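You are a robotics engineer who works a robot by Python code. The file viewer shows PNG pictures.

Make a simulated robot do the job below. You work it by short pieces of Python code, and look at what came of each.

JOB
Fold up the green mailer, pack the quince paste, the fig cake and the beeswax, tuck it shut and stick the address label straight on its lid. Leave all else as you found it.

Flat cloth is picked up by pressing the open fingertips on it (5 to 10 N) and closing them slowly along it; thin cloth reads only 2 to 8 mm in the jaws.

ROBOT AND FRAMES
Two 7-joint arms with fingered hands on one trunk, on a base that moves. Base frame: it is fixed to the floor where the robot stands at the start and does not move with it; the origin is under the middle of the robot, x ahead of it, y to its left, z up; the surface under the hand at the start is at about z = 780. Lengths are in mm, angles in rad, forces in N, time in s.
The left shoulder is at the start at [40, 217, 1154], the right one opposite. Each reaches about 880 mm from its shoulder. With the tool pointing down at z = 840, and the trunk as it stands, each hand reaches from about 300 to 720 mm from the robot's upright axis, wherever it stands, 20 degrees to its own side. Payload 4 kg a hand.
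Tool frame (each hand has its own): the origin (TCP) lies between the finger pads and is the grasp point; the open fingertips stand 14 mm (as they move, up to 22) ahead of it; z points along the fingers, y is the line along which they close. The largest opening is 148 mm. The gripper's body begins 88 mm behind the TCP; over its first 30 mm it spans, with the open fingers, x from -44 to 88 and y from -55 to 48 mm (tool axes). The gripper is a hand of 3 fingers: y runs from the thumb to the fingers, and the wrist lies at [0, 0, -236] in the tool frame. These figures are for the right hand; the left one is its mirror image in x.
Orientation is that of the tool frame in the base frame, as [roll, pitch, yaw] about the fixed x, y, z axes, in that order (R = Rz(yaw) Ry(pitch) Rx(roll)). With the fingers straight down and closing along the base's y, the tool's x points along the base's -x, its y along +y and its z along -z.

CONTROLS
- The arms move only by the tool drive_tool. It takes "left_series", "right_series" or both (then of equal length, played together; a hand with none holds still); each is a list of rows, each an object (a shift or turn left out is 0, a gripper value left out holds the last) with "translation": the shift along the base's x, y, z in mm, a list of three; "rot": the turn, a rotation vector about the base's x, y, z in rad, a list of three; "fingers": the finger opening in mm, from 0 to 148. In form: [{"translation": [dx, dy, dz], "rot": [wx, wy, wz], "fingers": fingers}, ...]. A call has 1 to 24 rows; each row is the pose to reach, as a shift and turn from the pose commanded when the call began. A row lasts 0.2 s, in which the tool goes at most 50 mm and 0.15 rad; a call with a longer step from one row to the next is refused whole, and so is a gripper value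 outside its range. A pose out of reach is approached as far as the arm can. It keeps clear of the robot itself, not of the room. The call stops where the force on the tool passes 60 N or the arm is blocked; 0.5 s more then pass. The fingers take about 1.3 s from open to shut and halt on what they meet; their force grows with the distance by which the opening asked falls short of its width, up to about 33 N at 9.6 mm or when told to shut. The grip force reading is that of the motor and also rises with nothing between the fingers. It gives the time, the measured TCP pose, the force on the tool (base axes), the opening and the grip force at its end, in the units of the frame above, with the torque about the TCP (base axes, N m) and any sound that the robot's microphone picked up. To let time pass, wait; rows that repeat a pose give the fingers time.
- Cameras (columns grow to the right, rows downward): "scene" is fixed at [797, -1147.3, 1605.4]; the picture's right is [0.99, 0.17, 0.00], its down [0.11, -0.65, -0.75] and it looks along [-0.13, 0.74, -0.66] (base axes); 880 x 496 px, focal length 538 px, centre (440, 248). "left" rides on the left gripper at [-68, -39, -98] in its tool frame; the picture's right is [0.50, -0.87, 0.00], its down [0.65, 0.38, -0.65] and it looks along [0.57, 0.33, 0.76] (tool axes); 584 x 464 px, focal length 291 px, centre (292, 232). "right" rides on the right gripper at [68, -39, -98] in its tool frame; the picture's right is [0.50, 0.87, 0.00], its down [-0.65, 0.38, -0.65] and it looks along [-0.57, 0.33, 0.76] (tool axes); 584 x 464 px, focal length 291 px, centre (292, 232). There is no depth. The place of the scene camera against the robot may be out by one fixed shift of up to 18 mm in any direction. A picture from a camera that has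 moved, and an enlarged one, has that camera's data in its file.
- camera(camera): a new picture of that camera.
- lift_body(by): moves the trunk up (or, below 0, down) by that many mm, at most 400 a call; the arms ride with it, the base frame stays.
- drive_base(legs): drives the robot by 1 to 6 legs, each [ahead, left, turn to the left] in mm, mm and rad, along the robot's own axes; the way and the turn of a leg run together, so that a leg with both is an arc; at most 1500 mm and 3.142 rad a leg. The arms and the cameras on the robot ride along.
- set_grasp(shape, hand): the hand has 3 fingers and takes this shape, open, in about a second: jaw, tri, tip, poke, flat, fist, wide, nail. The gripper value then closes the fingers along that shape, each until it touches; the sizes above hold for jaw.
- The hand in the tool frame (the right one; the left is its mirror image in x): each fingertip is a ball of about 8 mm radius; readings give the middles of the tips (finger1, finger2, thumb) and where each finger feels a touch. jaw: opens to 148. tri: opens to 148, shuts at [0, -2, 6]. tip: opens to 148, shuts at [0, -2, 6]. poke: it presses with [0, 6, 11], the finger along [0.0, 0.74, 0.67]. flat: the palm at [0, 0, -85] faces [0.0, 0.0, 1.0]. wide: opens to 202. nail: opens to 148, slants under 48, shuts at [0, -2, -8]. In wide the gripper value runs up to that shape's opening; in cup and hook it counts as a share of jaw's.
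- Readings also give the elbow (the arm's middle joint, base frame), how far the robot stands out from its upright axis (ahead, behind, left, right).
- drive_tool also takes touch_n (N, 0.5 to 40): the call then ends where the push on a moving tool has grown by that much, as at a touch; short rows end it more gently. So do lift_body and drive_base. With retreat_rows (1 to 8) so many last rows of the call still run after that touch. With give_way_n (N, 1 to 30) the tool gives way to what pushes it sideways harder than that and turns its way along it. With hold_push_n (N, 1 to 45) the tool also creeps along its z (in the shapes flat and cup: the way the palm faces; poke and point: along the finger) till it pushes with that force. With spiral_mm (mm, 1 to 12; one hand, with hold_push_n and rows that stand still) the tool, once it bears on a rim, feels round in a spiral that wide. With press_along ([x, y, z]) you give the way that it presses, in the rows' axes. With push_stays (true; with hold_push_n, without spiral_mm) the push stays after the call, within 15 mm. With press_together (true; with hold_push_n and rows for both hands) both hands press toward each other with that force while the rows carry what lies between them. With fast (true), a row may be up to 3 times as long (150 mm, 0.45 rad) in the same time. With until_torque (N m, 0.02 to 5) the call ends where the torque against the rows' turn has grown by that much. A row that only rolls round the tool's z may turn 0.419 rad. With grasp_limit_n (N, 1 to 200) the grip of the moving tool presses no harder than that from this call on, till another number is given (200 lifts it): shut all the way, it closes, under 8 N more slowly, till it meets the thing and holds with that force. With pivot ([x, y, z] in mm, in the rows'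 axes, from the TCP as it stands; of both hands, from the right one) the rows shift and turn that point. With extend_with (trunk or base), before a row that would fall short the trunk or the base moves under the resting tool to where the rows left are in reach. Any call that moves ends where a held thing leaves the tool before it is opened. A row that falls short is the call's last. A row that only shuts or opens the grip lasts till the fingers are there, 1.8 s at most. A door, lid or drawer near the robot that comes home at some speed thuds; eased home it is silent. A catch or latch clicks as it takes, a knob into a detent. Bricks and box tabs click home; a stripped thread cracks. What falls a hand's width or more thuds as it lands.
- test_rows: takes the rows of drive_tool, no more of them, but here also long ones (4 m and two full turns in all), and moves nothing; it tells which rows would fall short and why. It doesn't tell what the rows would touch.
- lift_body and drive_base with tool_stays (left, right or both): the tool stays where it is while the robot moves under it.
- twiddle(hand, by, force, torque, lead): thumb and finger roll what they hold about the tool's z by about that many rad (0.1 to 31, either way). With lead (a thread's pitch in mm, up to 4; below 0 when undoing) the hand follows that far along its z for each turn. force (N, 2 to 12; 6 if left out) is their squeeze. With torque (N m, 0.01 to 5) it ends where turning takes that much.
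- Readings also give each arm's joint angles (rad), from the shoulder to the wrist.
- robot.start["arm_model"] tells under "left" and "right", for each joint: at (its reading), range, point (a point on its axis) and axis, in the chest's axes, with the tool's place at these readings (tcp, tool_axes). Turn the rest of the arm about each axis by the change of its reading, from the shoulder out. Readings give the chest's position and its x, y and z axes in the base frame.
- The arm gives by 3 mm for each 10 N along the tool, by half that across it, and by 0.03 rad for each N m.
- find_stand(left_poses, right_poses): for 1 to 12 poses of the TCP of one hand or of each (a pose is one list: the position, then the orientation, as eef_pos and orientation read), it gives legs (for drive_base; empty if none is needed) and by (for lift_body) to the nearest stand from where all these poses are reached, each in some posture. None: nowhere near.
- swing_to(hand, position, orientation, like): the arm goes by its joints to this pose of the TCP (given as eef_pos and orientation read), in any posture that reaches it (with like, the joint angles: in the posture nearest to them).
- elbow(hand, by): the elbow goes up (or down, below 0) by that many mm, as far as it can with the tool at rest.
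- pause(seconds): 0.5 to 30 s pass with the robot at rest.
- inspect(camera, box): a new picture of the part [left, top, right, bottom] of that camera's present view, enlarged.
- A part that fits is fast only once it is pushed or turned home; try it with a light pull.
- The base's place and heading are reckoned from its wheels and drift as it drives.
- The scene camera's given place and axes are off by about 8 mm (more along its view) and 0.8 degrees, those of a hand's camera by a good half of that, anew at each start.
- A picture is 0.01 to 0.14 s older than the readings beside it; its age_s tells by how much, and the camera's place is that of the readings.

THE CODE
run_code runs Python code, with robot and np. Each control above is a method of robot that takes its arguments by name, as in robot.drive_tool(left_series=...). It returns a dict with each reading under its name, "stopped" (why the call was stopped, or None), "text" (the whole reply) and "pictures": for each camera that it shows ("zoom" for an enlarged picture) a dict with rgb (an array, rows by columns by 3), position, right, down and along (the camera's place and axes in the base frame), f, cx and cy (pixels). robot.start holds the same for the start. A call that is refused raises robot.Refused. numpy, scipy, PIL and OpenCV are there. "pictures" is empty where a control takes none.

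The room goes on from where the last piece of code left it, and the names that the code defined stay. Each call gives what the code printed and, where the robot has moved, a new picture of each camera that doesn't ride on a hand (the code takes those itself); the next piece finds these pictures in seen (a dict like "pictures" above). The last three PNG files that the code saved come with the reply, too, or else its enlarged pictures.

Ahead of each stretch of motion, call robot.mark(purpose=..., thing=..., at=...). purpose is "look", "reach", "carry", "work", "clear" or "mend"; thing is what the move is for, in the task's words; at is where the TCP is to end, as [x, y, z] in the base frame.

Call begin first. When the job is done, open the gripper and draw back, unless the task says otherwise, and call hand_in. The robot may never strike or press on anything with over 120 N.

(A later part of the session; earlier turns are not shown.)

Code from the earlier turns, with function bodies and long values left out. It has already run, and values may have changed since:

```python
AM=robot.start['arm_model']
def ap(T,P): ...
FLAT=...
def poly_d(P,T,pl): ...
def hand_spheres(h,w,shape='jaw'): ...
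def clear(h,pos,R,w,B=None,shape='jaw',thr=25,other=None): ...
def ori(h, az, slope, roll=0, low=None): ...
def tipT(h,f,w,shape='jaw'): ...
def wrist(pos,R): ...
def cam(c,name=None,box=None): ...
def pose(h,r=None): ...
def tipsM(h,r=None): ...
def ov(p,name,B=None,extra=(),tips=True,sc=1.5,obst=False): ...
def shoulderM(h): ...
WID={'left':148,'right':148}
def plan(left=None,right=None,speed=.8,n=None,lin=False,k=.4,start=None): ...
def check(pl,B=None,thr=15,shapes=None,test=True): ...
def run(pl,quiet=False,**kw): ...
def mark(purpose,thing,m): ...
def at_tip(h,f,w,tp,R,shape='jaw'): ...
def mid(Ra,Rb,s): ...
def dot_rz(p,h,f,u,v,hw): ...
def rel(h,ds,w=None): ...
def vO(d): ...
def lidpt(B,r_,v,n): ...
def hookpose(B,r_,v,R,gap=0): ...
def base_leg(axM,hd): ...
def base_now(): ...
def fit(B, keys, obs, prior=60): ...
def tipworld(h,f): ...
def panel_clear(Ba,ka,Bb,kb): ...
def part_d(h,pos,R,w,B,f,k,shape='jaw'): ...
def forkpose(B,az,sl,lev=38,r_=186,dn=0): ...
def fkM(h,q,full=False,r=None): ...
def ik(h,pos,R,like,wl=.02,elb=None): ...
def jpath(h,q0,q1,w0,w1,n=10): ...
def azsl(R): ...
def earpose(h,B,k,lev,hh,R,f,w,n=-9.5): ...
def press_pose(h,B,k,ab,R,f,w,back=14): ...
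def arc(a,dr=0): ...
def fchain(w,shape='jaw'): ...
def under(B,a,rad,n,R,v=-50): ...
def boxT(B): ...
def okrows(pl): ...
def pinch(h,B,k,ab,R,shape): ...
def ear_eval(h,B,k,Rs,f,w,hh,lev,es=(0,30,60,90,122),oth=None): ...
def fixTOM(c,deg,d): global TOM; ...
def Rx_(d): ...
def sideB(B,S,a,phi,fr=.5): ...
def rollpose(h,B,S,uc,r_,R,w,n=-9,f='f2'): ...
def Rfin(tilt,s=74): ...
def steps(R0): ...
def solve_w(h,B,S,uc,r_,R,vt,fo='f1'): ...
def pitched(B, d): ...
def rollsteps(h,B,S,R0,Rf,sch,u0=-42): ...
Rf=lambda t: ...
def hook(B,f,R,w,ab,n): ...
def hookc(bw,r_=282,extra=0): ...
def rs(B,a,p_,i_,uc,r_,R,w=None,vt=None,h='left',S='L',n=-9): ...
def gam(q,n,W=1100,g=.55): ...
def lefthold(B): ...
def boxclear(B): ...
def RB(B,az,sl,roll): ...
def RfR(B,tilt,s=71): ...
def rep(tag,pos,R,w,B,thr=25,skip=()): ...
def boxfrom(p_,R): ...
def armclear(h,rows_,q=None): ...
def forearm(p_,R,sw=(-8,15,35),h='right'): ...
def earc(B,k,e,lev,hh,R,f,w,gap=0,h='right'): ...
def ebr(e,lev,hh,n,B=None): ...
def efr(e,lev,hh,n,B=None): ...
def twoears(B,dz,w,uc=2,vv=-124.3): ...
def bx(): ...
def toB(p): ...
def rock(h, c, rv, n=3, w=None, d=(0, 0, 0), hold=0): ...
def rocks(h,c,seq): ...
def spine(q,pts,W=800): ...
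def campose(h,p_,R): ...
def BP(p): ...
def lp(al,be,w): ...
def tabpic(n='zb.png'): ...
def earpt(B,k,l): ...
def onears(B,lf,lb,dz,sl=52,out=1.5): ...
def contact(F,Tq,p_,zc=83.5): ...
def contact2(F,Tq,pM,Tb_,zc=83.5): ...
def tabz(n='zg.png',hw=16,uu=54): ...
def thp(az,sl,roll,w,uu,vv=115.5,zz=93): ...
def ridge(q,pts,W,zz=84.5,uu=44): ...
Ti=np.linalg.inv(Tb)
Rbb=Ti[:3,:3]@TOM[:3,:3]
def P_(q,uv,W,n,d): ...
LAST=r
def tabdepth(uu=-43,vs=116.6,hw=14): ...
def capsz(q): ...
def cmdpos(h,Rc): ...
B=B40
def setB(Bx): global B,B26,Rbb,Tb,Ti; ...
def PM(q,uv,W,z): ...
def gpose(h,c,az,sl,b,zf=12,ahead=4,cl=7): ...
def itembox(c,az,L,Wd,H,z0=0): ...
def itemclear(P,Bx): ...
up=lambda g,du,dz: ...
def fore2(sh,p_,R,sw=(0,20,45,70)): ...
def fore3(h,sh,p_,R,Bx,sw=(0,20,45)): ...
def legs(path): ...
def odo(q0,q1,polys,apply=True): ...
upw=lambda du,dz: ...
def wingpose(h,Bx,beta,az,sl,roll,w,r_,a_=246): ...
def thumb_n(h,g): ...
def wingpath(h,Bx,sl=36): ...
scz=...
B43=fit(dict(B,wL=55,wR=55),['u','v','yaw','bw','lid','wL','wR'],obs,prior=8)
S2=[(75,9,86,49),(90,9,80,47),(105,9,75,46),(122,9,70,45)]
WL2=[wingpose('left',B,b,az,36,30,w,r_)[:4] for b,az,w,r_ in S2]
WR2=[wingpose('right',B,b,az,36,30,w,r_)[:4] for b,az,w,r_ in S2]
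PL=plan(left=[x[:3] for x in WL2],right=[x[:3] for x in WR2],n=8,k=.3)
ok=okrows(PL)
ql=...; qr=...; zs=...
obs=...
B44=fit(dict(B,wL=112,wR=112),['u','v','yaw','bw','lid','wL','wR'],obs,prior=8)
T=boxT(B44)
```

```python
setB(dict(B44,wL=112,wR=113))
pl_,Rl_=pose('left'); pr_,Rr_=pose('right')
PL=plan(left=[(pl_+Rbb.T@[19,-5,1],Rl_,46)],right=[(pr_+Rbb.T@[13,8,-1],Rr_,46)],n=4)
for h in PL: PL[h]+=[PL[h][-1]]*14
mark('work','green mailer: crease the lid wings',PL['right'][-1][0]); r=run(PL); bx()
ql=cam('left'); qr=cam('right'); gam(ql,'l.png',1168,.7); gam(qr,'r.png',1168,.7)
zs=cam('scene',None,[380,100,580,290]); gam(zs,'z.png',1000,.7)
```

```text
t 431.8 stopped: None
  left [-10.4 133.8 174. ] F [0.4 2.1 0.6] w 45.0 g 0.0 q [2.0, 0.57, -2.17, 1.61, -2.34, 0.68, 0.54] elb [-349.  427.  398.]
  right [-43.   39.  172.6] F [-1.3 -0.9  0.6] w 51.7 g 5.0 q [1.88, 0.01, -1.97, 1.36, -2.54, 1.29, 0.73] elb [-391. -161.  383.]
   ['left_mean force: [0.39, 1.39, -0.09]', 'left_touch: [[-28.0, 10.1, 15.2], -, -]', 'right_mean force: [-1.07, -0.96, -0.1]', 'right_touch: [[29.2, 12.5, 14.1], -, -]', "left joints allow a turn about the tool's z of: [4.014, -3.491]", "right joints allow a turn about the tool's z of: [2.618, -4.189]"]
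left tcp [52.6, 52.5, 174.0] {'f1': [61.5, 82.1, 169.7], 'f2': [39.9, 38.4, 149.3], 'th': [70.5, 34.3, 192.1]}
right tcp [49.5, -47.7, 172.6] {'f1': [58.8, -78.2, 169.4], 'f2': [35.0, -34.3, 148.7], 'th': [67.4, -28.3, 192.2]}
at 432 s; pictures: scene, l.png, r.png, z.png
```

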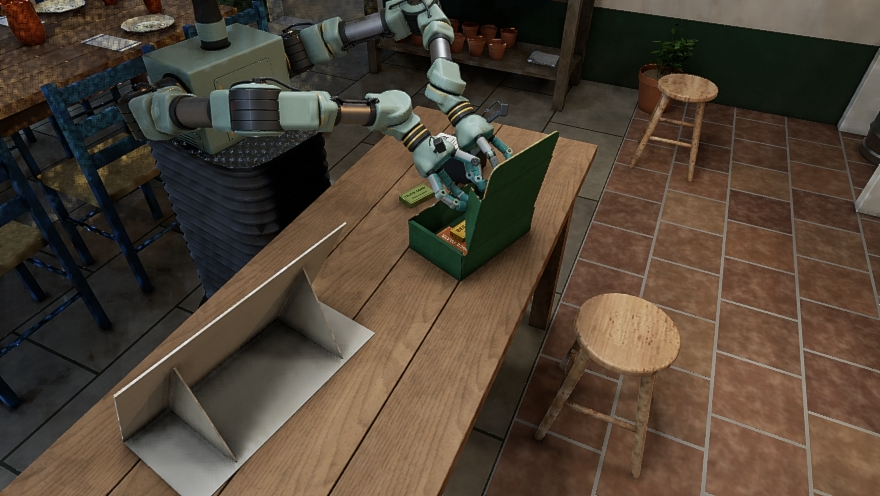

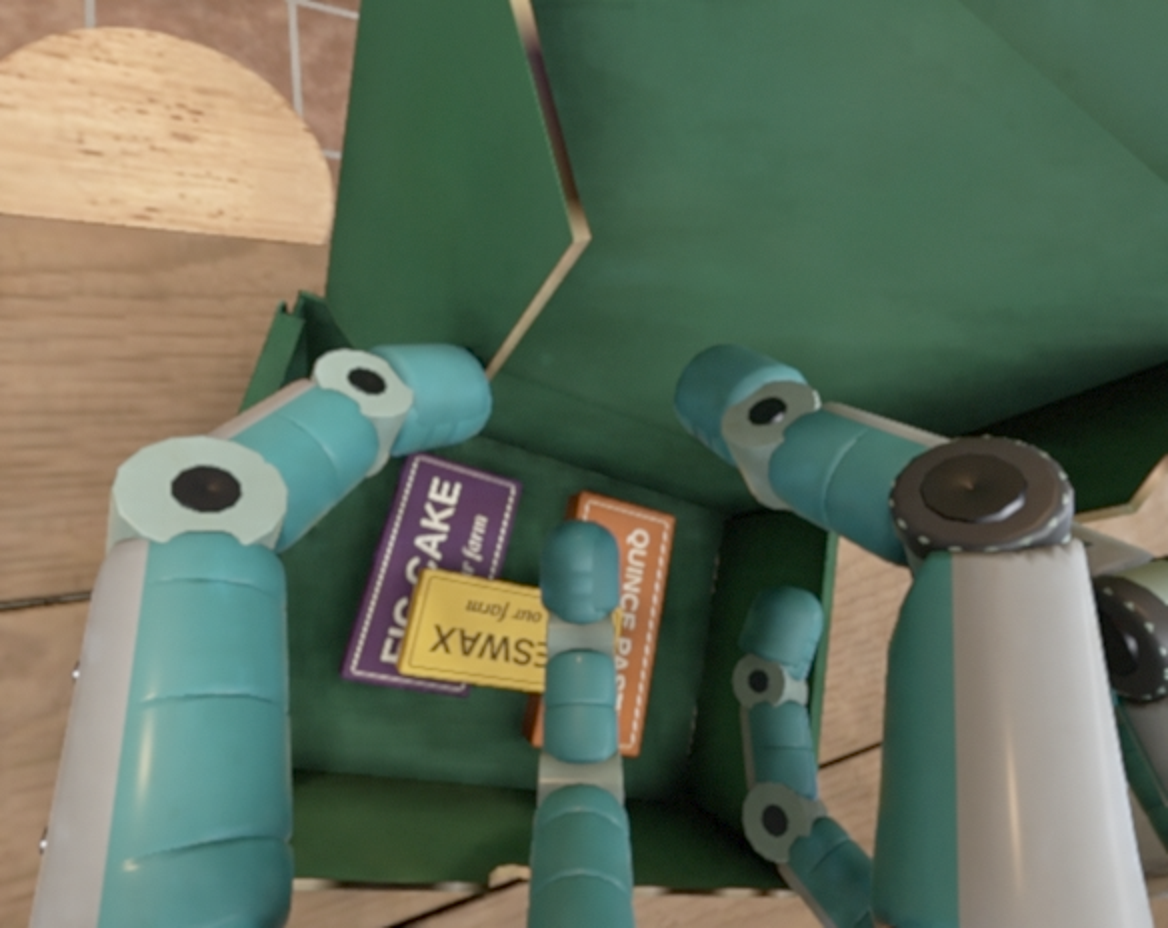

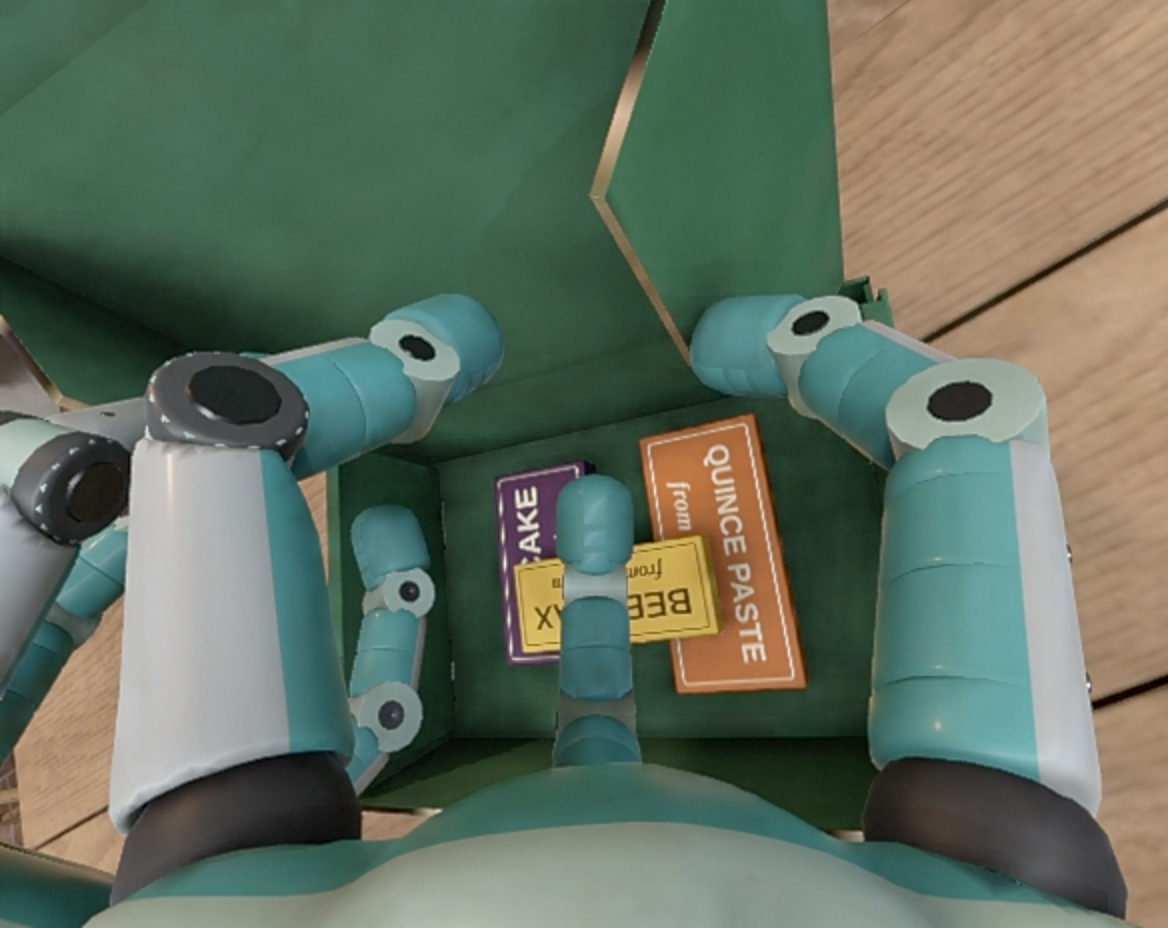

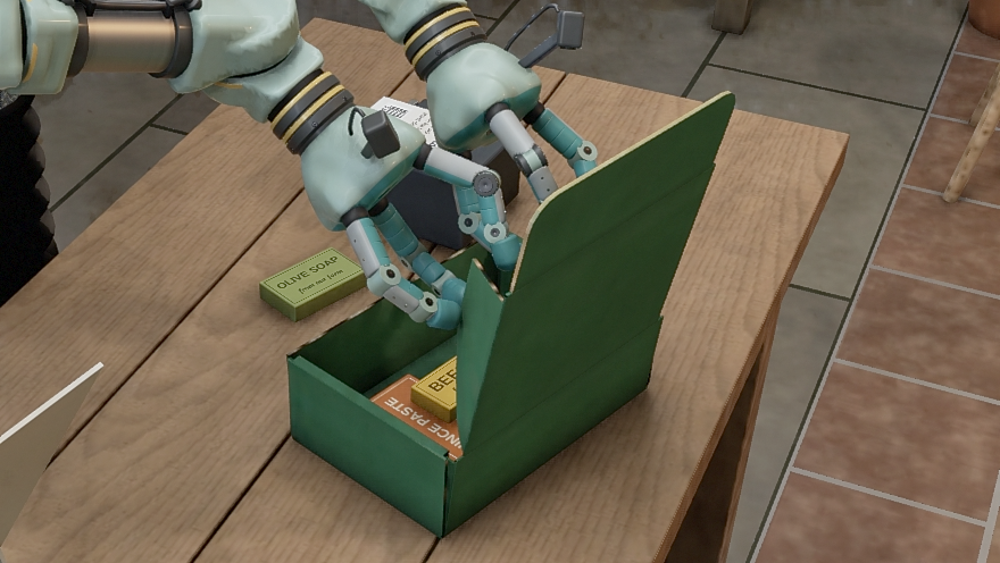

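```python
obs=[(ql,2,'wL',(286,184,1.5),(582,238)),(ql,2,'fw',(-149,0),(510,868)),(ql,2,'sL',(82,204.5,1.5),(288,310)),
     (qr,2,'wR',(286,-184,1.5),(598,197)),(qr,2,'sR',(82,-204.5,1.5),(882,292)),
     (zs,scz,'base',(82,-125,0),(444,536)),(zs,scz,'base',(83,124,0),(649,383)),(zs,scz,'wR',(286,-184,0),(472,260)),(zs,scz,'fw',(-160,-122),(288,357)),(zs,scz,'base',(-82,-125,0),(292,440)),(zs,scz,'lid',(317.5,-114,0),(507,296)),(zs,scz,'lid',(317.5,114,0),(716,162))]
B45=fit(dict(B,wL=122,wR=122,u=B['u']+12),['u','v','yaw','bw','lid','wL','wR'],obs,prior=10); setB(B45)
T=boxT(B45); print(ap(np.linalg.inv(T['wL']),tipsM('left')['f1']),ap(np.linalg.inv(T['wR']),tipsM('right')['f1'])); bx()
```

```text
{'u': -57.0, 'v': 100.3, 'yaw': -19.2, 'bw': 86.2, 'lid': -7.3, 'wL': 127.6, 'wR': 125.7} res [ 0.1  1.1  0.4  6.2  1.4 -1.1  0.7  1.9 -0.8  1.   2.5  3.3 -1.5  5.7
  4.8 -0.2 -0.2 -0.9  1.8 -0.4  6.   3.1  1.2  3.9]
[239.7 186.4  -7.4] [ 240.  -180.6   -8.7]
left tcp [33.0, 46.9, 174.0] {'f1': [40.9, 76.8, 169.7], 'f2': [20.8, 32.4, 149.3], 'th': [51.5, 29.3, 192.1]}
right tcp [33.4, -53.3, 172.6] {'f1': [43.7, -83.5, 169.4], 'f2': [18.4, -40.4, 148.7], 'th': [50.6, -33.3, 192.2]}
at 432 s; pictures: none, as the robot has not moved
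```

```python
pl_,Rl_=pose('left'); pr_,Rr_=pose('right')
PL=plan(left=[(pl_+Rbb.T@[0,33,0],Rl_,90)],right=[(pr_+Rbb.T@[-2,-28,0],Rr_,90)],n=5)
mark('clear','green mailer: lid wings',PL['right'][-1][0]); r=run(PL); bx()
ql=cam('left'); qr=cam('right'); gam(ql,'l.png',1168,.7); gam(qr,'r.png',1168,.7)
zs=cam('scene',None,[380,100,580,290]); gam(zs,'z.png',1000,.7)
```

```text
t 433.8 stopped: None
  left [  1.3 165.6 173.6] F [ 0.3 -0.4  0.4] w 89.4 g 0.2 q [2.01, 0.62, -2.2, 1.58, -2.25, 0.6, 0.46] elb [-358.  440.  398.]
  right [-54.8  14.1 172.6] F [-0.1  0.3  0.5] w 90.2 g 0.0 q [1.9, 0.08, -1.98, 1.46, -2.57, 1.3, 0.76] elb [-399. -186.  391.]
   ["left joints allow a turn about the tool's z of: [3.84, -3.491]", "right joints allow a turn about the tool's z of: [2.443, -4.189]"]
left tcp [33.7, 80.8, 173.6] {'f1': [44.8, 132.1, 170.2], 'f2': [9.3, 57.2, 133.8], 'th': [62.3, 51.6, 206.7]}
right tcp [30.4, -80.7, 172.6] {'f1': [45.8, -131.3, 169.5], 'f2': [2.8, -58.9, 131.8], 'th': [56.4, -48.4, 206.1]}
at 434 s; pictures: scene, l.png, r.png, z.png
```

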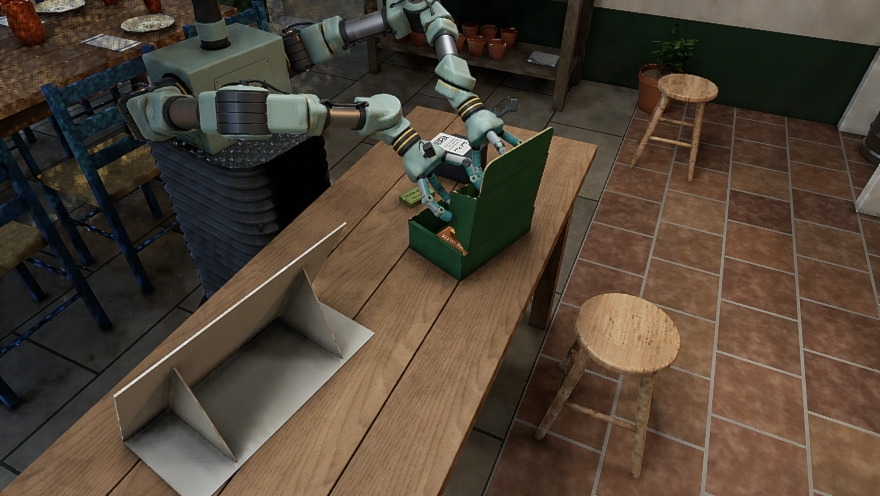

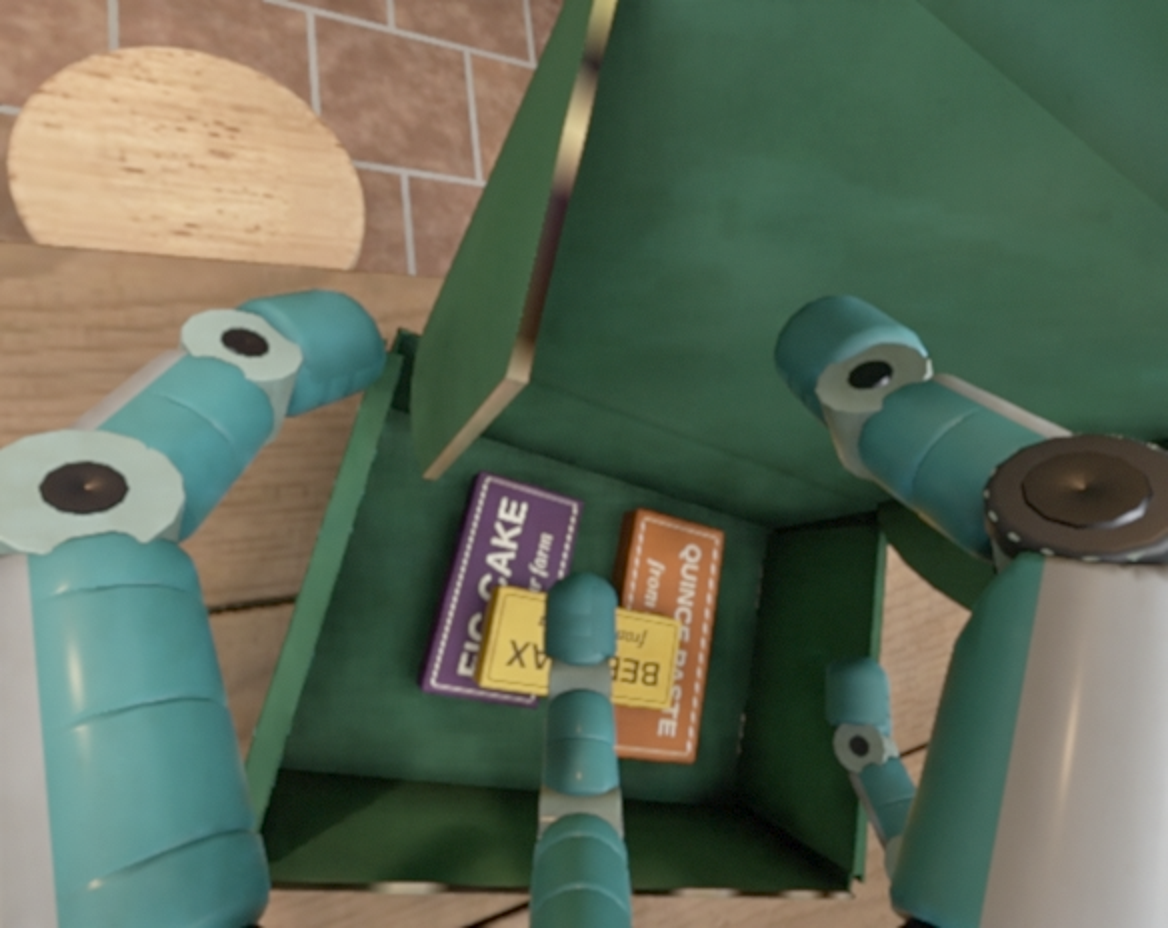

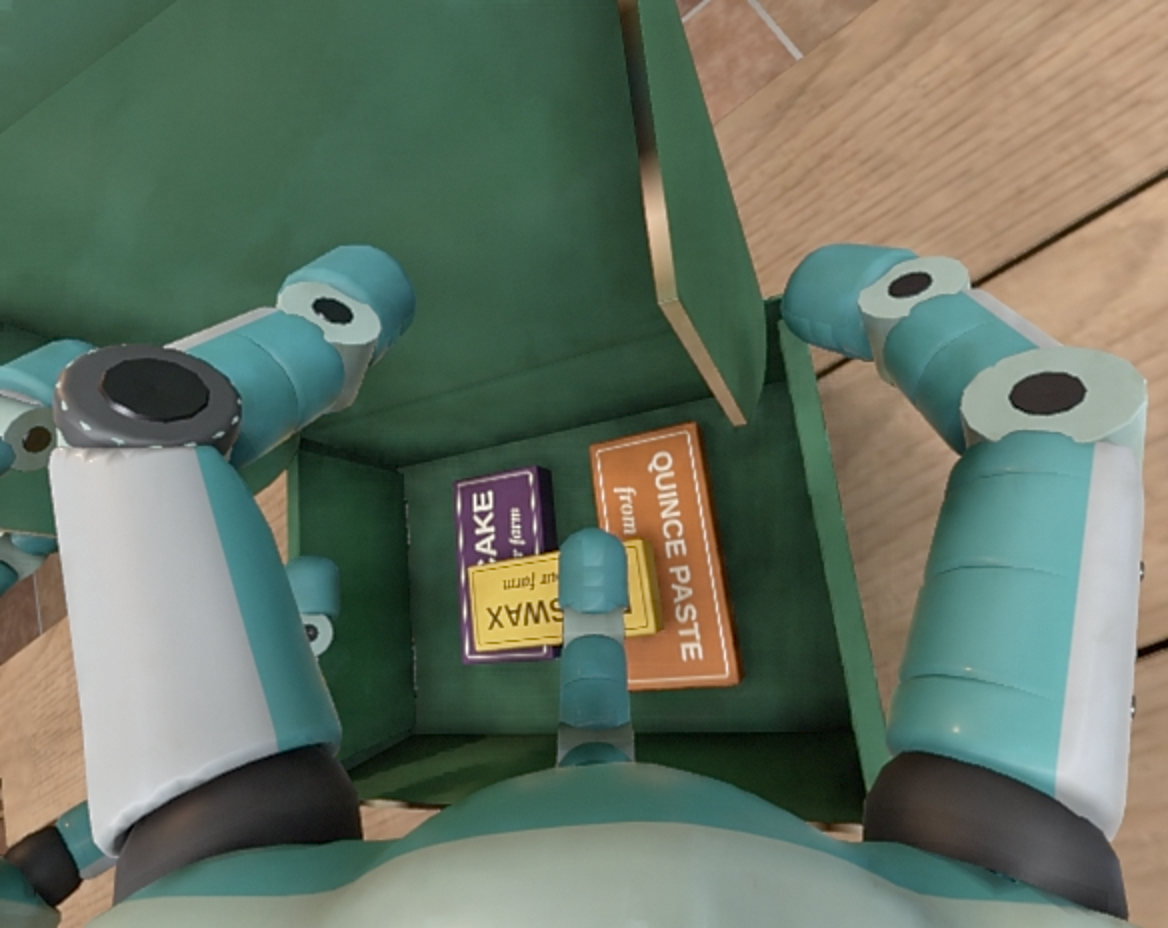

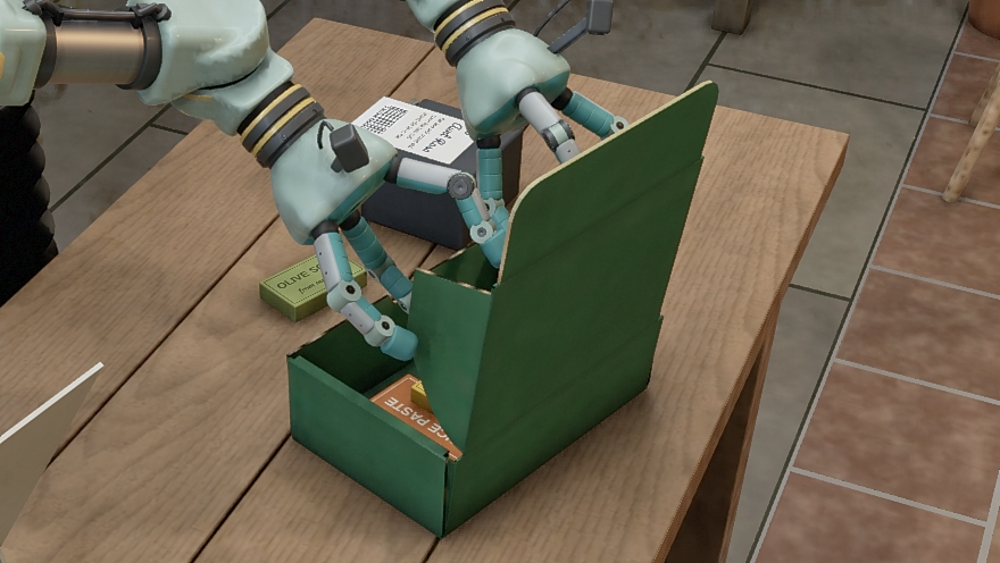

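```python
obs=[(ql,2,'wL',(286,184,1.5),(518,379)),(ql,2,'wL',(229,184,1.5),(430,478)),(ql,2,'sR',(-82,-204.5,0),(865,878)),(ql,2,'base',(80.6,-116.5,2.85),(769,529)),(ql,2,'base',(-80.6,-116.5,2.85),(737,798)),(ql,2,'fw',(-160,-122,1.5),(851,894)),
     (qr,2,'wR',(286,-184,1.5),(668,301)),(qr,2,'wR',(229,-184,1.5),(740,424)),(qr,2,'base',(80.6,116.5,2.85),(402,468)),(qr,2,'base',(-80.6,116.5,2.85),(415,735)),(qr,2,'base',(-80.6,-116.5,2.85),(851,730)),
     (zs,scz,'base',(82,-125,0),(444,536)),(zs,scz,'base',(83,124,0),(649,383)),(zs,scz,'wR',(286,-184,0),(416,272)),(zs,scz,'fw',(-160,-122),(288,357)),(zs,scz,'base',(-82,-125,0),(292,440)),(zs,scz,'lid',(317.5,-114,0),(493,291)),(zs,scz,'lid',(317.5,114,0),(702,157))]
B46=fit(dict(B,wL=100,wR=100,lid=-1),['u','v','yaw','bw','fw','lid','wL','wR'],obs,prior=10); setB(B46)
ov(ql,'l.png',B,sc=2,tips=False); ov(qr,'r.png',B,sc=2,tips=False); ov(zs,'z.png',B,sc=scz,tips=True)
```

```text
{'u': -55.0, 'v': 100.3, 'yaw': -19.2, 'bw': 85.8, 'fw': 86.0, 'lid': -2.2, 'wL': 94.7, 'wR': 94.3} res [-0.6  0.6  0.6  0.2  0.9  4.6 -0.1 -1.6 -2.   6.7  1.9  2.   0.6  0.7
  0.3  0.1  2.7 -1.8  3.   0.5  4.2  2.   4.5  4.   0.6  6.4  3.9 -0.9
  3.5  0.5  3.8  0.1  8.  -0.9  3.9  1.3]
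at 434 s; pictures: l.png, r.png, z.png
```

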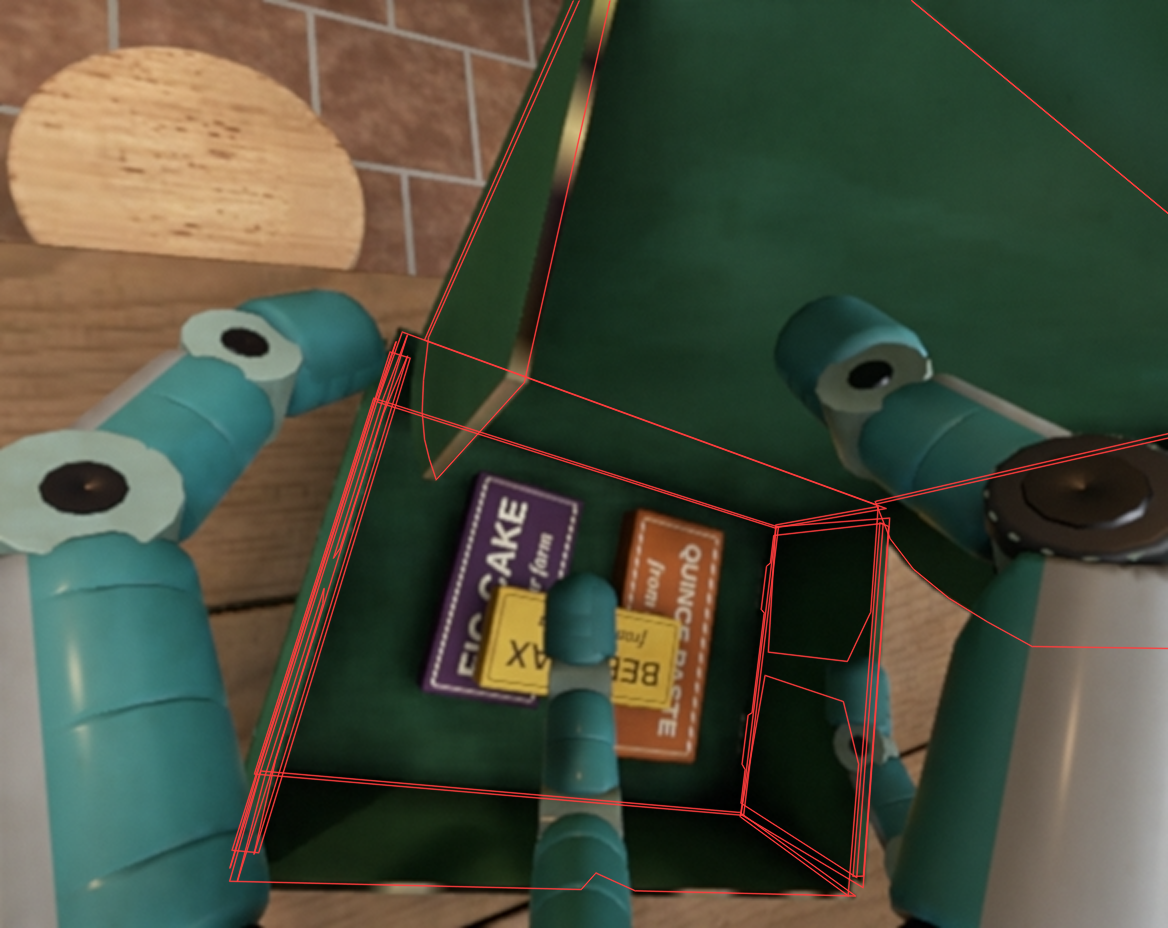

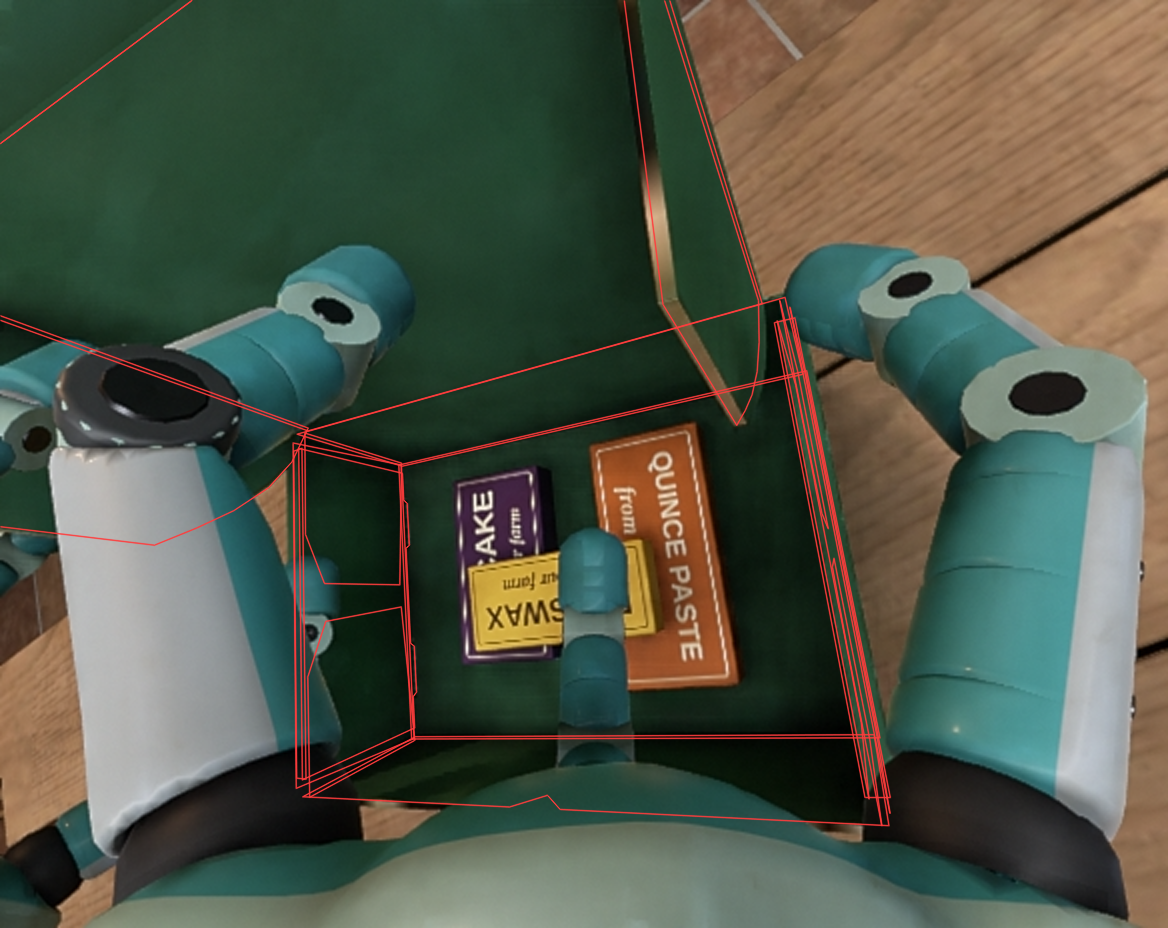

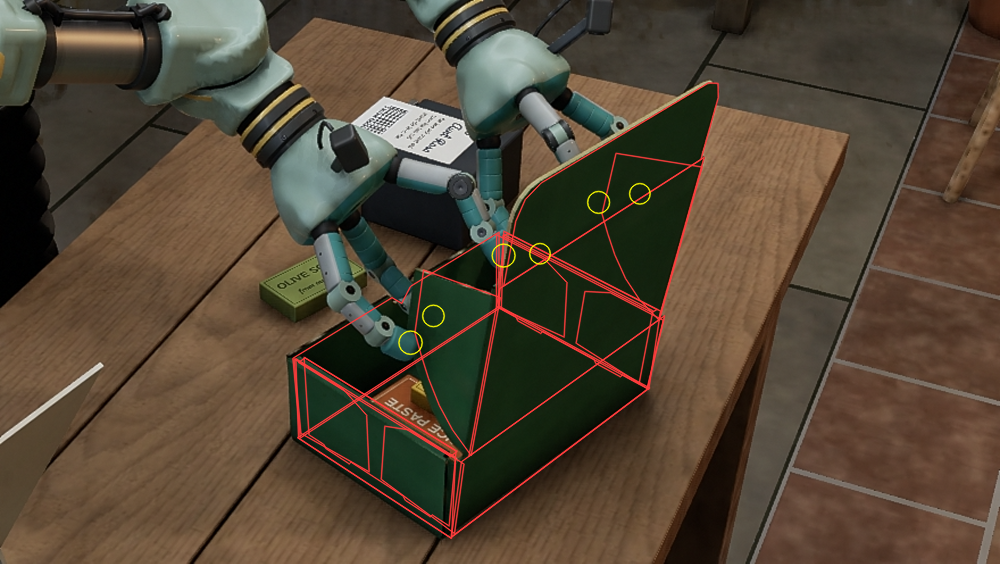

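```python
setB(dict(B46,u=B46['u']-1.2,v=B46['v']+.3))
def lidB(Bx,alpha,theta,bw=None):
    bw=Bx['bw'] if bw is None else bw
    return dict(Bx,bw=bw,lid=180-alpha-bw,tuck=theta)
def tuckpose(Bb,sl,w,r_,b_=0,h='left',az=0):
    R=ori(h,Bb['yaw']+az,sl,0); T=boxT(Bb)['tuck']
    P,Rr,N=hand_spheres(h,w); m=np.char.startswith(N,'th'); Pm=P[m]@R.T; Rm_=Rr[m]-.7
    f=lambda n:(poly_d(Pm+at_tip(h,'th',w,ap(T,[317.5+r_,b_,n]),R),T,FLAT['tuck'])-Rm_).min()
    ns=np.arange(-60,0,.25); n=next((n for n in ns if f(n)<0),-8)
    return at_tip(h,'th',w,ap(T,[317.5+r_,b_,n]),R),R,w,Bb,n
a0=180-B['bw']-B['lid']; print(a0)
TS=[(a0,0,27,122,70),(a0,12,19,122,67),(a0,25,12,126,64),(a0-1,45,10,134,58),(a0-2,65,10,140,52),(a0-3,85,10,140,46),(a0-5,99,10,136,43)]
G=[tuckpose(lidB(B,al,th),sl,w,r_) for al,th,sl,w,r_ in TS]
CS=[(80,99,12,122,42,87),(68,99,17,102,42,88),(56,99,24,76,42,89),(45,99,31,50,41,89),(35,99,36,26,40,89),(28,99,38,10,39,89),(20,99,38,6,37,89)]
G2=[tuckpose(lidB(B,al,th,bw),sl,w,r_) for al,th,sl,w,r_,bw in CS]
Rh=ori('right',B['yaw']+25,45,0); hold=(at_tip('right','f2',60,BP([-66,-121.8,91]),Rh),Rh,60)
for g in G+G2:
    print(round(180-g[3]['bw']-g[3]['lid']),g[3]['tuck'],g[4],ap(Ti,g[0]).round(),ap(Ti,g[0]+g[1]@tipT('left','th',g[2])).round(),part_d('left',*g[:3],g[3],'th','tuck')[1].round(),round(np.linalg.norm(wrist(*g[:2])-shoulderM('left'))),clear('left',*g[:4],thr=22,other=('right',*hold))[:6],'|',[c for c in clear('right',*hold,g[3],thr=25) if c[2] in('lid','tuck','wR')][:2])
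print(clear('right',*hold,B,thr=20),forearm(*hold[:2]))
```

```text
96.39568859911222
96 0 -60.0 [138.  -0. 240.] [174.   0. 299.] [399.   0.   7.] 580 [(-9, 'f1', 'lid'), (-9, 'f2', 'lid'), (-2, 'th', 'tuck'), (5, 'f1', 'tuck'), (5, 'f2', 'tuck')] | []
96 12 -60.0 [132.  -0. 245.] [160.  -0. 308.] [401.  -0.   6.] 559 [(-9, 'f1', 'lid'), (-9, 'f2', 'lid'), (-1, 'th', 'tuck'), (6, 'f1', 'tuck'), (6, 'f2', 'tuck')] | []
96 25 -37.25 [101.  -0. 241.] [122.  -0. 309.] [399.   0.  -4.] 519 [(-8, 'f1tip', 'lid'), (-8, 'f2tip', 'lid'), (-1, 'th', 'tuck'), (21, 'f1tip', 'tuck'), (21, 'f2tip', 'tuck')] | []
95 45 -27.75 [ 69.   0. 227.] [ 88.   0. 299.] [396.  -0.  -7.] 486 [(-1, 'th', 'tuck'), (19, 'f1tip', 'lid'), (19, 'f2tip', 'lid')] | []
94 65 -20.75 [ 46.   0. 205.] [ 65.   0. 281.] [396.  -0.  -7.] 464 [(-1, 'th', 'tuck')] | []
93 85 -11.75 [ 34.  -0. 181.] [ 54.   0. 256.] [393.   0.  -9.] 455 [(-1, 'th', 'tuck')] | []
91 99 -8.0 [ 29.   0. 167.] [ 48.   0. 240.] [360.   0.  -8.] 451 [(-1, 'thtip', 'tuck')] | []
80 99 -8.0 [ -4.   0. 164.] [ 16.   0. 230.] [359.   0.  -8.] 420 [(-1, 'thtip', 'tuck')] | [(23, 'thtip', 'wR')]
68 99 -8.0 [-38.   0. 157.] [-15.   0. 212.] [360.   0.  -8.] 389 [(-1, 'thtip', 'tuck')] | [(16, 'thtip', 'wR')]
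56 99 -8.0 [-66.   0. 149.] [-41.   0. 189.] [360.  -0.  -8.] 370 [(-1, 'thtip', 'tuck')] | [(14, 'thtip', 'wR'), (22, 'th', 'tuck')]
45 99 -8.0 [-81.   0. 138.] [-59.   0. 164.] [358.   0.  -8.] 366 [(-1, 'thtip', 'tuck'), (8, 'f1tip', 'tuck'), (8, 'f2tip', 'tuck')] | [(13, 'thtip', 'wR'), (21, 'f2tip', 'wR')]
35 99 -8.0 [-88.  -0. 125.] [-71.  -0. 138.] [358.   0.  -8.] 370 [(-1, 'thtip', 'tuck'), (5, 'f1tip', 'tuck'), (5, 'f2tip', 'tuck')] | [(5, 'f2tip', 'wR'), (11, 'f2', 'tuck')]
28 99 -8.0 [-89.   0. 114.] [-76.   0. 120.] [356.   0.  -8.] 374 [(-1, 'thtip', 'tuck'), (5, 'f1tip', 'tuck'), (5, 'f2tip', 'tuck'), (15, 'f1tip', 'fw'), (15, 'f2tip', 'fw'), (21, 'th', 'lid')] | [(4, 'f2', 'tuck'), (4, 'f2tip', 'wR')]
20 99 -8.0 [-92.   0.  95.] [-80.   0. 100.] [355.   0.  -8.] 374 [(-3, 'f1tip', 'fw'), (-3, 'f2tip', 'fw'), (-1, 'thtip', 'tuck'), (7, 'f1tip', 'tuck'), (7, 'f2tip', 'tuck'), (14, 'thtip', 'fw')] | [(1, 'f2', 'tuck'), (3, 'f2tip', 'wR')]
[(-2, 'f2tip', 'pR'), (-1, 'f2tip', 'iR'), (-1, 'f2tip', 'sR'), (3, 'f2tip', 'eFR'), (10, 'f2', 'fw')] 141
at 434 s; pictures: none, as the robot has not moved
```

```python
def tuckhook(Bb,sl,w,n,b_=0,h='left',pre=0):
    R=ori(h,Bb['yaw'],sl,0); T=boxT(Bb)['tuck']
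    P,Rr,N=hand_spheres(h,w); m=np.char.startswith(N,'th'); Pm=P[m]@R.T; Rm_=Rr[m]-.7
    f=lambda r_:(poly_d(Pm+at_tip(h,'th',w,ap(T,[317.5+r_,b_,n]),R),T,FLAT['tuck'])-Rm_).min()
    r_=next(x for x in np.arange(110,20,-.25) if f(x)<0)-pre
    return at_tip(h,'th',w,ap(T,[317.5+r_,b_,n]),R),R,w,Bb,r_
G=[tuckhook(lidB(B,al,th),sl,w,n) for al,th,sl,w,n in [(a0,0,23,124,-19),(a0,12,15,126,-19),(a0,25,10,130,-19),(a0-1,45,10,136,-18),(a0-2,65,10,140,-16)]]
G+=[tuckpose(lidB(B,al,th),sl,w,r_) for al,th,sl,w,r_ in [(a0-3,85,10,140,52),(a0-5,99,10,136,48)]]
CS=[(80,99,12,122,46,87),(68,99,17,102,44,88),(56,99,24,76,42,89),(45,99,32,50,40,89),(35,99,39,26,38,89),(28,99,43,10,35,89),(21,99,46,2,32,89)]
G2=[tuckpose(lidB(B,al,th,bw),sl,w,r_) for al,th,sl,w,r_,bw in CS]
for g in G+G2[-2:]:
    print(round(180-g[3]['bw']-g[3]['lid']),g[3]['tuck'],g[4],ap(Ti,g[0]).round(),ap(Ti,g[0]+g[1]@tipT('left','th',g[2])).round(),part_d('left',*g[:3],g[3],'th','tuck')[1].round(),clear('left',*g[:4],thr=22)[:6])
best=[]
Ts=[boxT(g[3]) for g in G2[1:]]+[boxT(lidB(B,12,90,89))]
for f in ('f1','f2'):
  for az in (20,35,50,65):
    for sl in (40,55):
      for roll in (-30,0,30):
        for w in (50,80):
            R=ori('right',B['yaw']+az,sl,roll); p=at_tip('right',f,w,BP([-68,-122,91.5]),R); P,Rr,N=hand_spheres('right',w); P=P@R.T+p
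            m=N!=f+'tip'; d1=min((poly_d(P[m],T[k],FLAT[k])-Rr[m]).min() for T in Ts for k in ('wR','tuck','lid'))
            m2=~np.char.startswith(N,f); d2=min((poly_d(P[m2],Ts[0][k],FLAT[k])-Rr[m2]).min() for k in ('sR','pR','iR','fw'))
            if d1>2 and d2>8:
                d3=min([c[0] for g in G2[2::2] for c in clear('left',*g[:3],None,thr=200,other=('right',p,R,w)) if c[2]=='other'])
                best.append((round(d1,1),round(d2),d3,forearm(p,R),round(np.linalg.norm(wrist(p,R)-shoulderM('right'))),f,az,sl,roll,w))
for b in sorted(best,reverse=True)[:14]: print(b)
```

```text
96 0 74.5 [101.   0. 245.] [134.  -0. 308.] [400.   0.   1.] [(-1, 'f1tip', 'lid'), (-1, 'f2tip', 'lid'), (-1, 'th', 'tuck'), (17, 'f1tip', 'tuck'), (17, 'f2tip', 'tuck')]
96 12 73.5 [ 94.   0. 244.] [118.  -0. 311.] [400.   0.   1.] [(-1, 'th', 'tuck'), (1, 'f1tip', 'lid'), (1, 'f2tip', 'lid'), (21, 'f1tip', 'tuck'), (21, 'f2tip', 'tuck')]
96 25 71.5 [ 83.  -0. 239.] [102.   0. 310.] [400.   0.  -0.] [(-1, 'th', 'tuck'), (8, 'f1tip', 'lid'), (8, 'f2tip', 'lid')]
95 45 65.25 [ 57.   0. 225.] [ 76.   0. 299.] [399.   0.  -3.] [(-1, 'th', 'tuck')]
94 65 57.5 [ 39.   0. 204.] [ 58.   0. 280.] [395.   0.  -7.] [(-1, 'th', 'tuck')]
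93 85 -9.5 [ 28.  -0. 179.] [ 47.  -0. 255.] [391.  -0.  -9.] [(-1, 'th', 'tuck')]
91 99 -8.0 [ 24.   0. 166.] [ 43.   0. 240.] [366.   0.  -8.] [(-1, 'thtip', 'tuck')]
28 99 -8.0 [-88.  -0. 119.] [-75.  -0. 124.] [352.  -0.  -8.] [(-1, 'thtip', 'tuck'), (7, 'f1tip', 'tuck'), (7, 'f2tip', 'tuck'), (17, 'th', 'lid'), (20, 'f1tip', 'fw'), (20, 'f2tip', 'fw')]
21 99 -8.0 [-89.   0. 105.] [-79.   0. 107.] [350.   0.  -8.] [(-1, 'thtip', 'tuck'), (7, 'f1tip', 'tuck'), (7, 'f2tip', 'tuck'), (8, 'f1tip', 'fw'), (8, 'f2tip', 'fw'), (10, 'th', 'lid')]
(np.float64(6.6), 47, 4, 127, 436, 'f1', 65, 40, 0, 80)
(np.float64(6.2), 37, -10, 141, 408, 'f1', 50, 40, -30, 80)
(np.float64(6.2), 34, -17, 129, 413, 'f1', 35, 40, -30, 80)
(np.float64(6.1), 21, 12, 143, 413, 'f1', 50, 40, -30, 50)
(np.float64(5.6), 46, 3, 126, 421, 'f1', 65, 40, -30, 80)
(np.float64(5.4), 23, 21, 117, 431, 'f1', 65, 40, -30, 50)
(np.float64(4.8), 28, -16, 141, 450, 'f1', 50, 55, -30, 80)
(np.float64(4.2), 37, -4, 139, 456, 'f1', 65, 55, -30, 80)
(np.float64(4.1), 31, 68, 54, 490, 'f2', 65, 40, 30, 80)
(np.float64(4.1), 22, 13, 130, 465, 'f1', 65, 55, -30, 50)
(np.float64(4.1), 18, 5, 141, 455, 'f1', 50, 55, -30, 50)
(np.float64(3.3), 37, 67, 95, 449, 'f2', 50, 40, 30, 80)
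(np.float64(2.8), 25, 65, 105, 441, 'f2', 50, 40, 30, 50)
(np.float64(2.7), 54, 66, 132, 433, 'f2', 35, 40, 0, 80)
at 434 s; pictures: none, as the robot has not moved
```

```python
def tuckpaths(Bx,b_=-8):
    a0=180-Bx['bw']-Bx['lid']
    G=[tuckhook(lidB(Bx,al,th),sl,w,n,b_) for al,th,sl,w,n in [(a0,0,23,124,-19),(a0,12,15,126,-19),(a0,25,10,130,-19),(a0-1,45,10,136,-18),(a0-2,65,10,140,-16)]]
    G+=[tuckpose(lidB(Bx,al,th),sl,w,r_,b_) for al,th,sl,w,r_ in [(a0-3,85,10,140,52),(a0-5,97,10,136,48)]]
    return G
G=tuckpaths(B)
Rh=ori('right',B['yaw']+45,40,15); hold=(at_tip('right','f2',80,BP([-70,-122.5,92]),Rh),Rh,80); preH=(hold[0]+[0,0,9],Rh,80)
preT=(G[0][0]+Rbb.T@[-9,0,13],G[0][1],126)
pl_,Rl_=pose('left'); pr_,Rr_=pose('right')
PL=plan(left=[(pl_+Rbb.T@[-48,2,12],Rl_,92),(BP([-10,40,235]),mid(Rl_,preT[1],.6),116),(preT[0]+Rbb.T@[-45,4,6],preT[1],130),preT],right=[(pr_+Rbb.T@[-50,-4,6],Rr_,90),(preH[0]+Rbb.T@[-4,14,36],mid(Rr_,Rh,.75),82),preH],speed=.55)
check(PL,B,thr=25); print([forearm(p,R) for p,R,w in PL['right']]); ac,qq=armclear('left',PL['left']+[g[:3] for g in G]); print(qq.round(2))
```

```text
rows 11
left reach max 528 [((7, 11), ('th', 'tuck')), ((10, 10), ('thtip', 'tuck')), ((10, 11), ('f1tip', 'lid')), ((10, 11), ('f2tip', 'lid')), ((12, 0), ('f1tip', 'wL')), ((14, 11), ('f1tip', 'tuck')), ((14, 11), ('f2tip', 'tuck'))]
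right reach max 525 [((8, 11), ('f2tip', 'pR')), ((9, 11), ('f2tip', 'iR')), ((9, 11), ('f2tip', 'sR')), ((12, 0), ('f1tip', 'wR')), ((13, 11), ('f2tip', 'eFR')), ((17, 11), ('f2', 'fw'))]
every row is in reach
[140, 142, 142, 143, 145, 147, 151, 154, 153, 140, 127, 114]
[ 1.5  0.7 -1.5  1.7 -2.8  0.9  0.9]
at 434 s; pictures: scene
```

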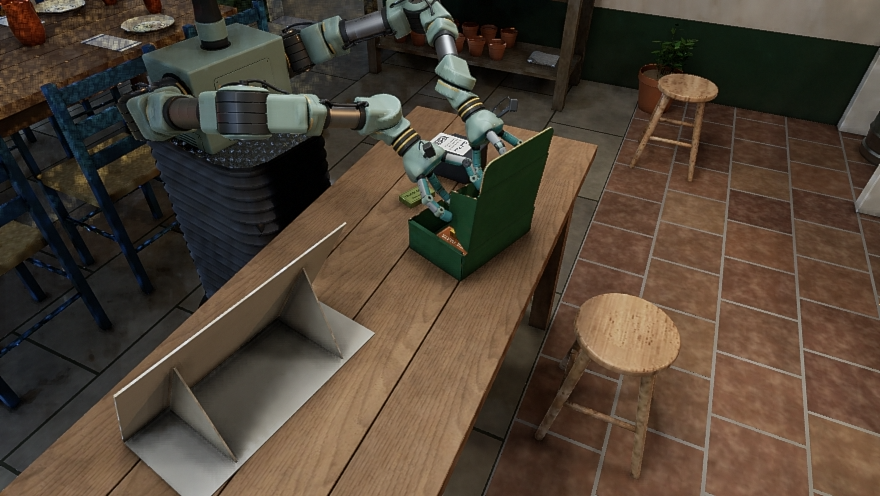

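```python
print(np.round(AM['left']['range'],2).tolist())
G2=[tuckpose(lidB(B,al,97,bw),sl,w,r_,-8) for al,th,sl,w,r_,bw in CS]
full=PL['left'][::2]+[PL['left'][-1]]+[g[:3] for g in G+G2]
ok2=okrows({'left':full}); print(ok2)
q_=np.array(LAST['left_joint angles'])
for p,R,w in full:
    q_,e=ik('left',p,R,q_)
    print(q_.round(2),round(e,1)) if w<141 and (len(str(w))<6) else None
if ok2[0]:
    mark('reach','green mailer: tuck flap',preT[0]); r=run(PL); bx()
    ql=cam('left'); ov(ql,'l.png',B,sc=2,tips=False); qr=cam('right'); ov(qr,'r.png',B,sc=2,tips=False)
    zs=cam('scene',None,[380,80,600,290]); scz=1000/zs['rgb'].shape[1]; ov(zs,'z.png',B,sc=scz,tips=True)
```

```text
[[-1.15, 2.97], [-0.4, 2.57], [-2.57, 2.57], [0.03, 2.51], [-2.86, 2.86], [-2.86, 2.86], [-3.0, 3.0]]
(False, 'left hand would fall short: row 8, 9, 10, 11, 12, 13, 14, 15, 16, 17 (row 8: joint 5 at its end (1 is at the shoulder); short by 3.0 mm and 0.052 rad; another posture of the arm reaches the last pose;')
[ 2.   0.6 -2.2  1.6 -2.2  0.6  0.5] 0.0
[ 1.9  0.4 -1.9  1.4 -2.6  0.9  1.1] 0.0
[ 1.9  0.4 -1.9  1.4 -2.7  0.9  1.1] 0.0
[ 2.   0.4 -2.1  1.5 -2.8  0.8  1.6] 2.6
[ 2.   0.4 -2.1  1.5 -2.8  0.8  1.5] 7.4
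[ 2.   0.4 -2.1  1.6 -2.8  0.9  1.5] 9.5
[ 2.   0.5 -2.1  1.7 -2.8  0.9  1.5] 11.6
[ 1.9  0.5 -2.   1.7 -2.8  0.9  1.4] 13.6
[ 1.5  0.7 -1.5  1.7 -2.8  0.9  0.9] 14.4
[ 1.9  0.6 -2.1  1.8 -2.8  1.   1.4] 14.5
[ 2.   0.5 -2.2  1.9 -2.8  1.1  1.5] 12.2
[ 2.1  0.5 -2.2  2.  -2.8  1.1  1.5] 8.1
[ 2.1  0.5 -2.2  2.1 -2.8  1.1  1.6] 3.1
[ 2.1  0.5 -2.3  2.1 -2.8  1.1  1.5] 0.0
[ 2.1  0.5 -2.3  2.1 -2.6  1.1  1.5] 0.0
[ 2.   0.5 -2.3  2.  -2.6  1.1  1.4] 0.0
at 434 s; pictures: scene
```

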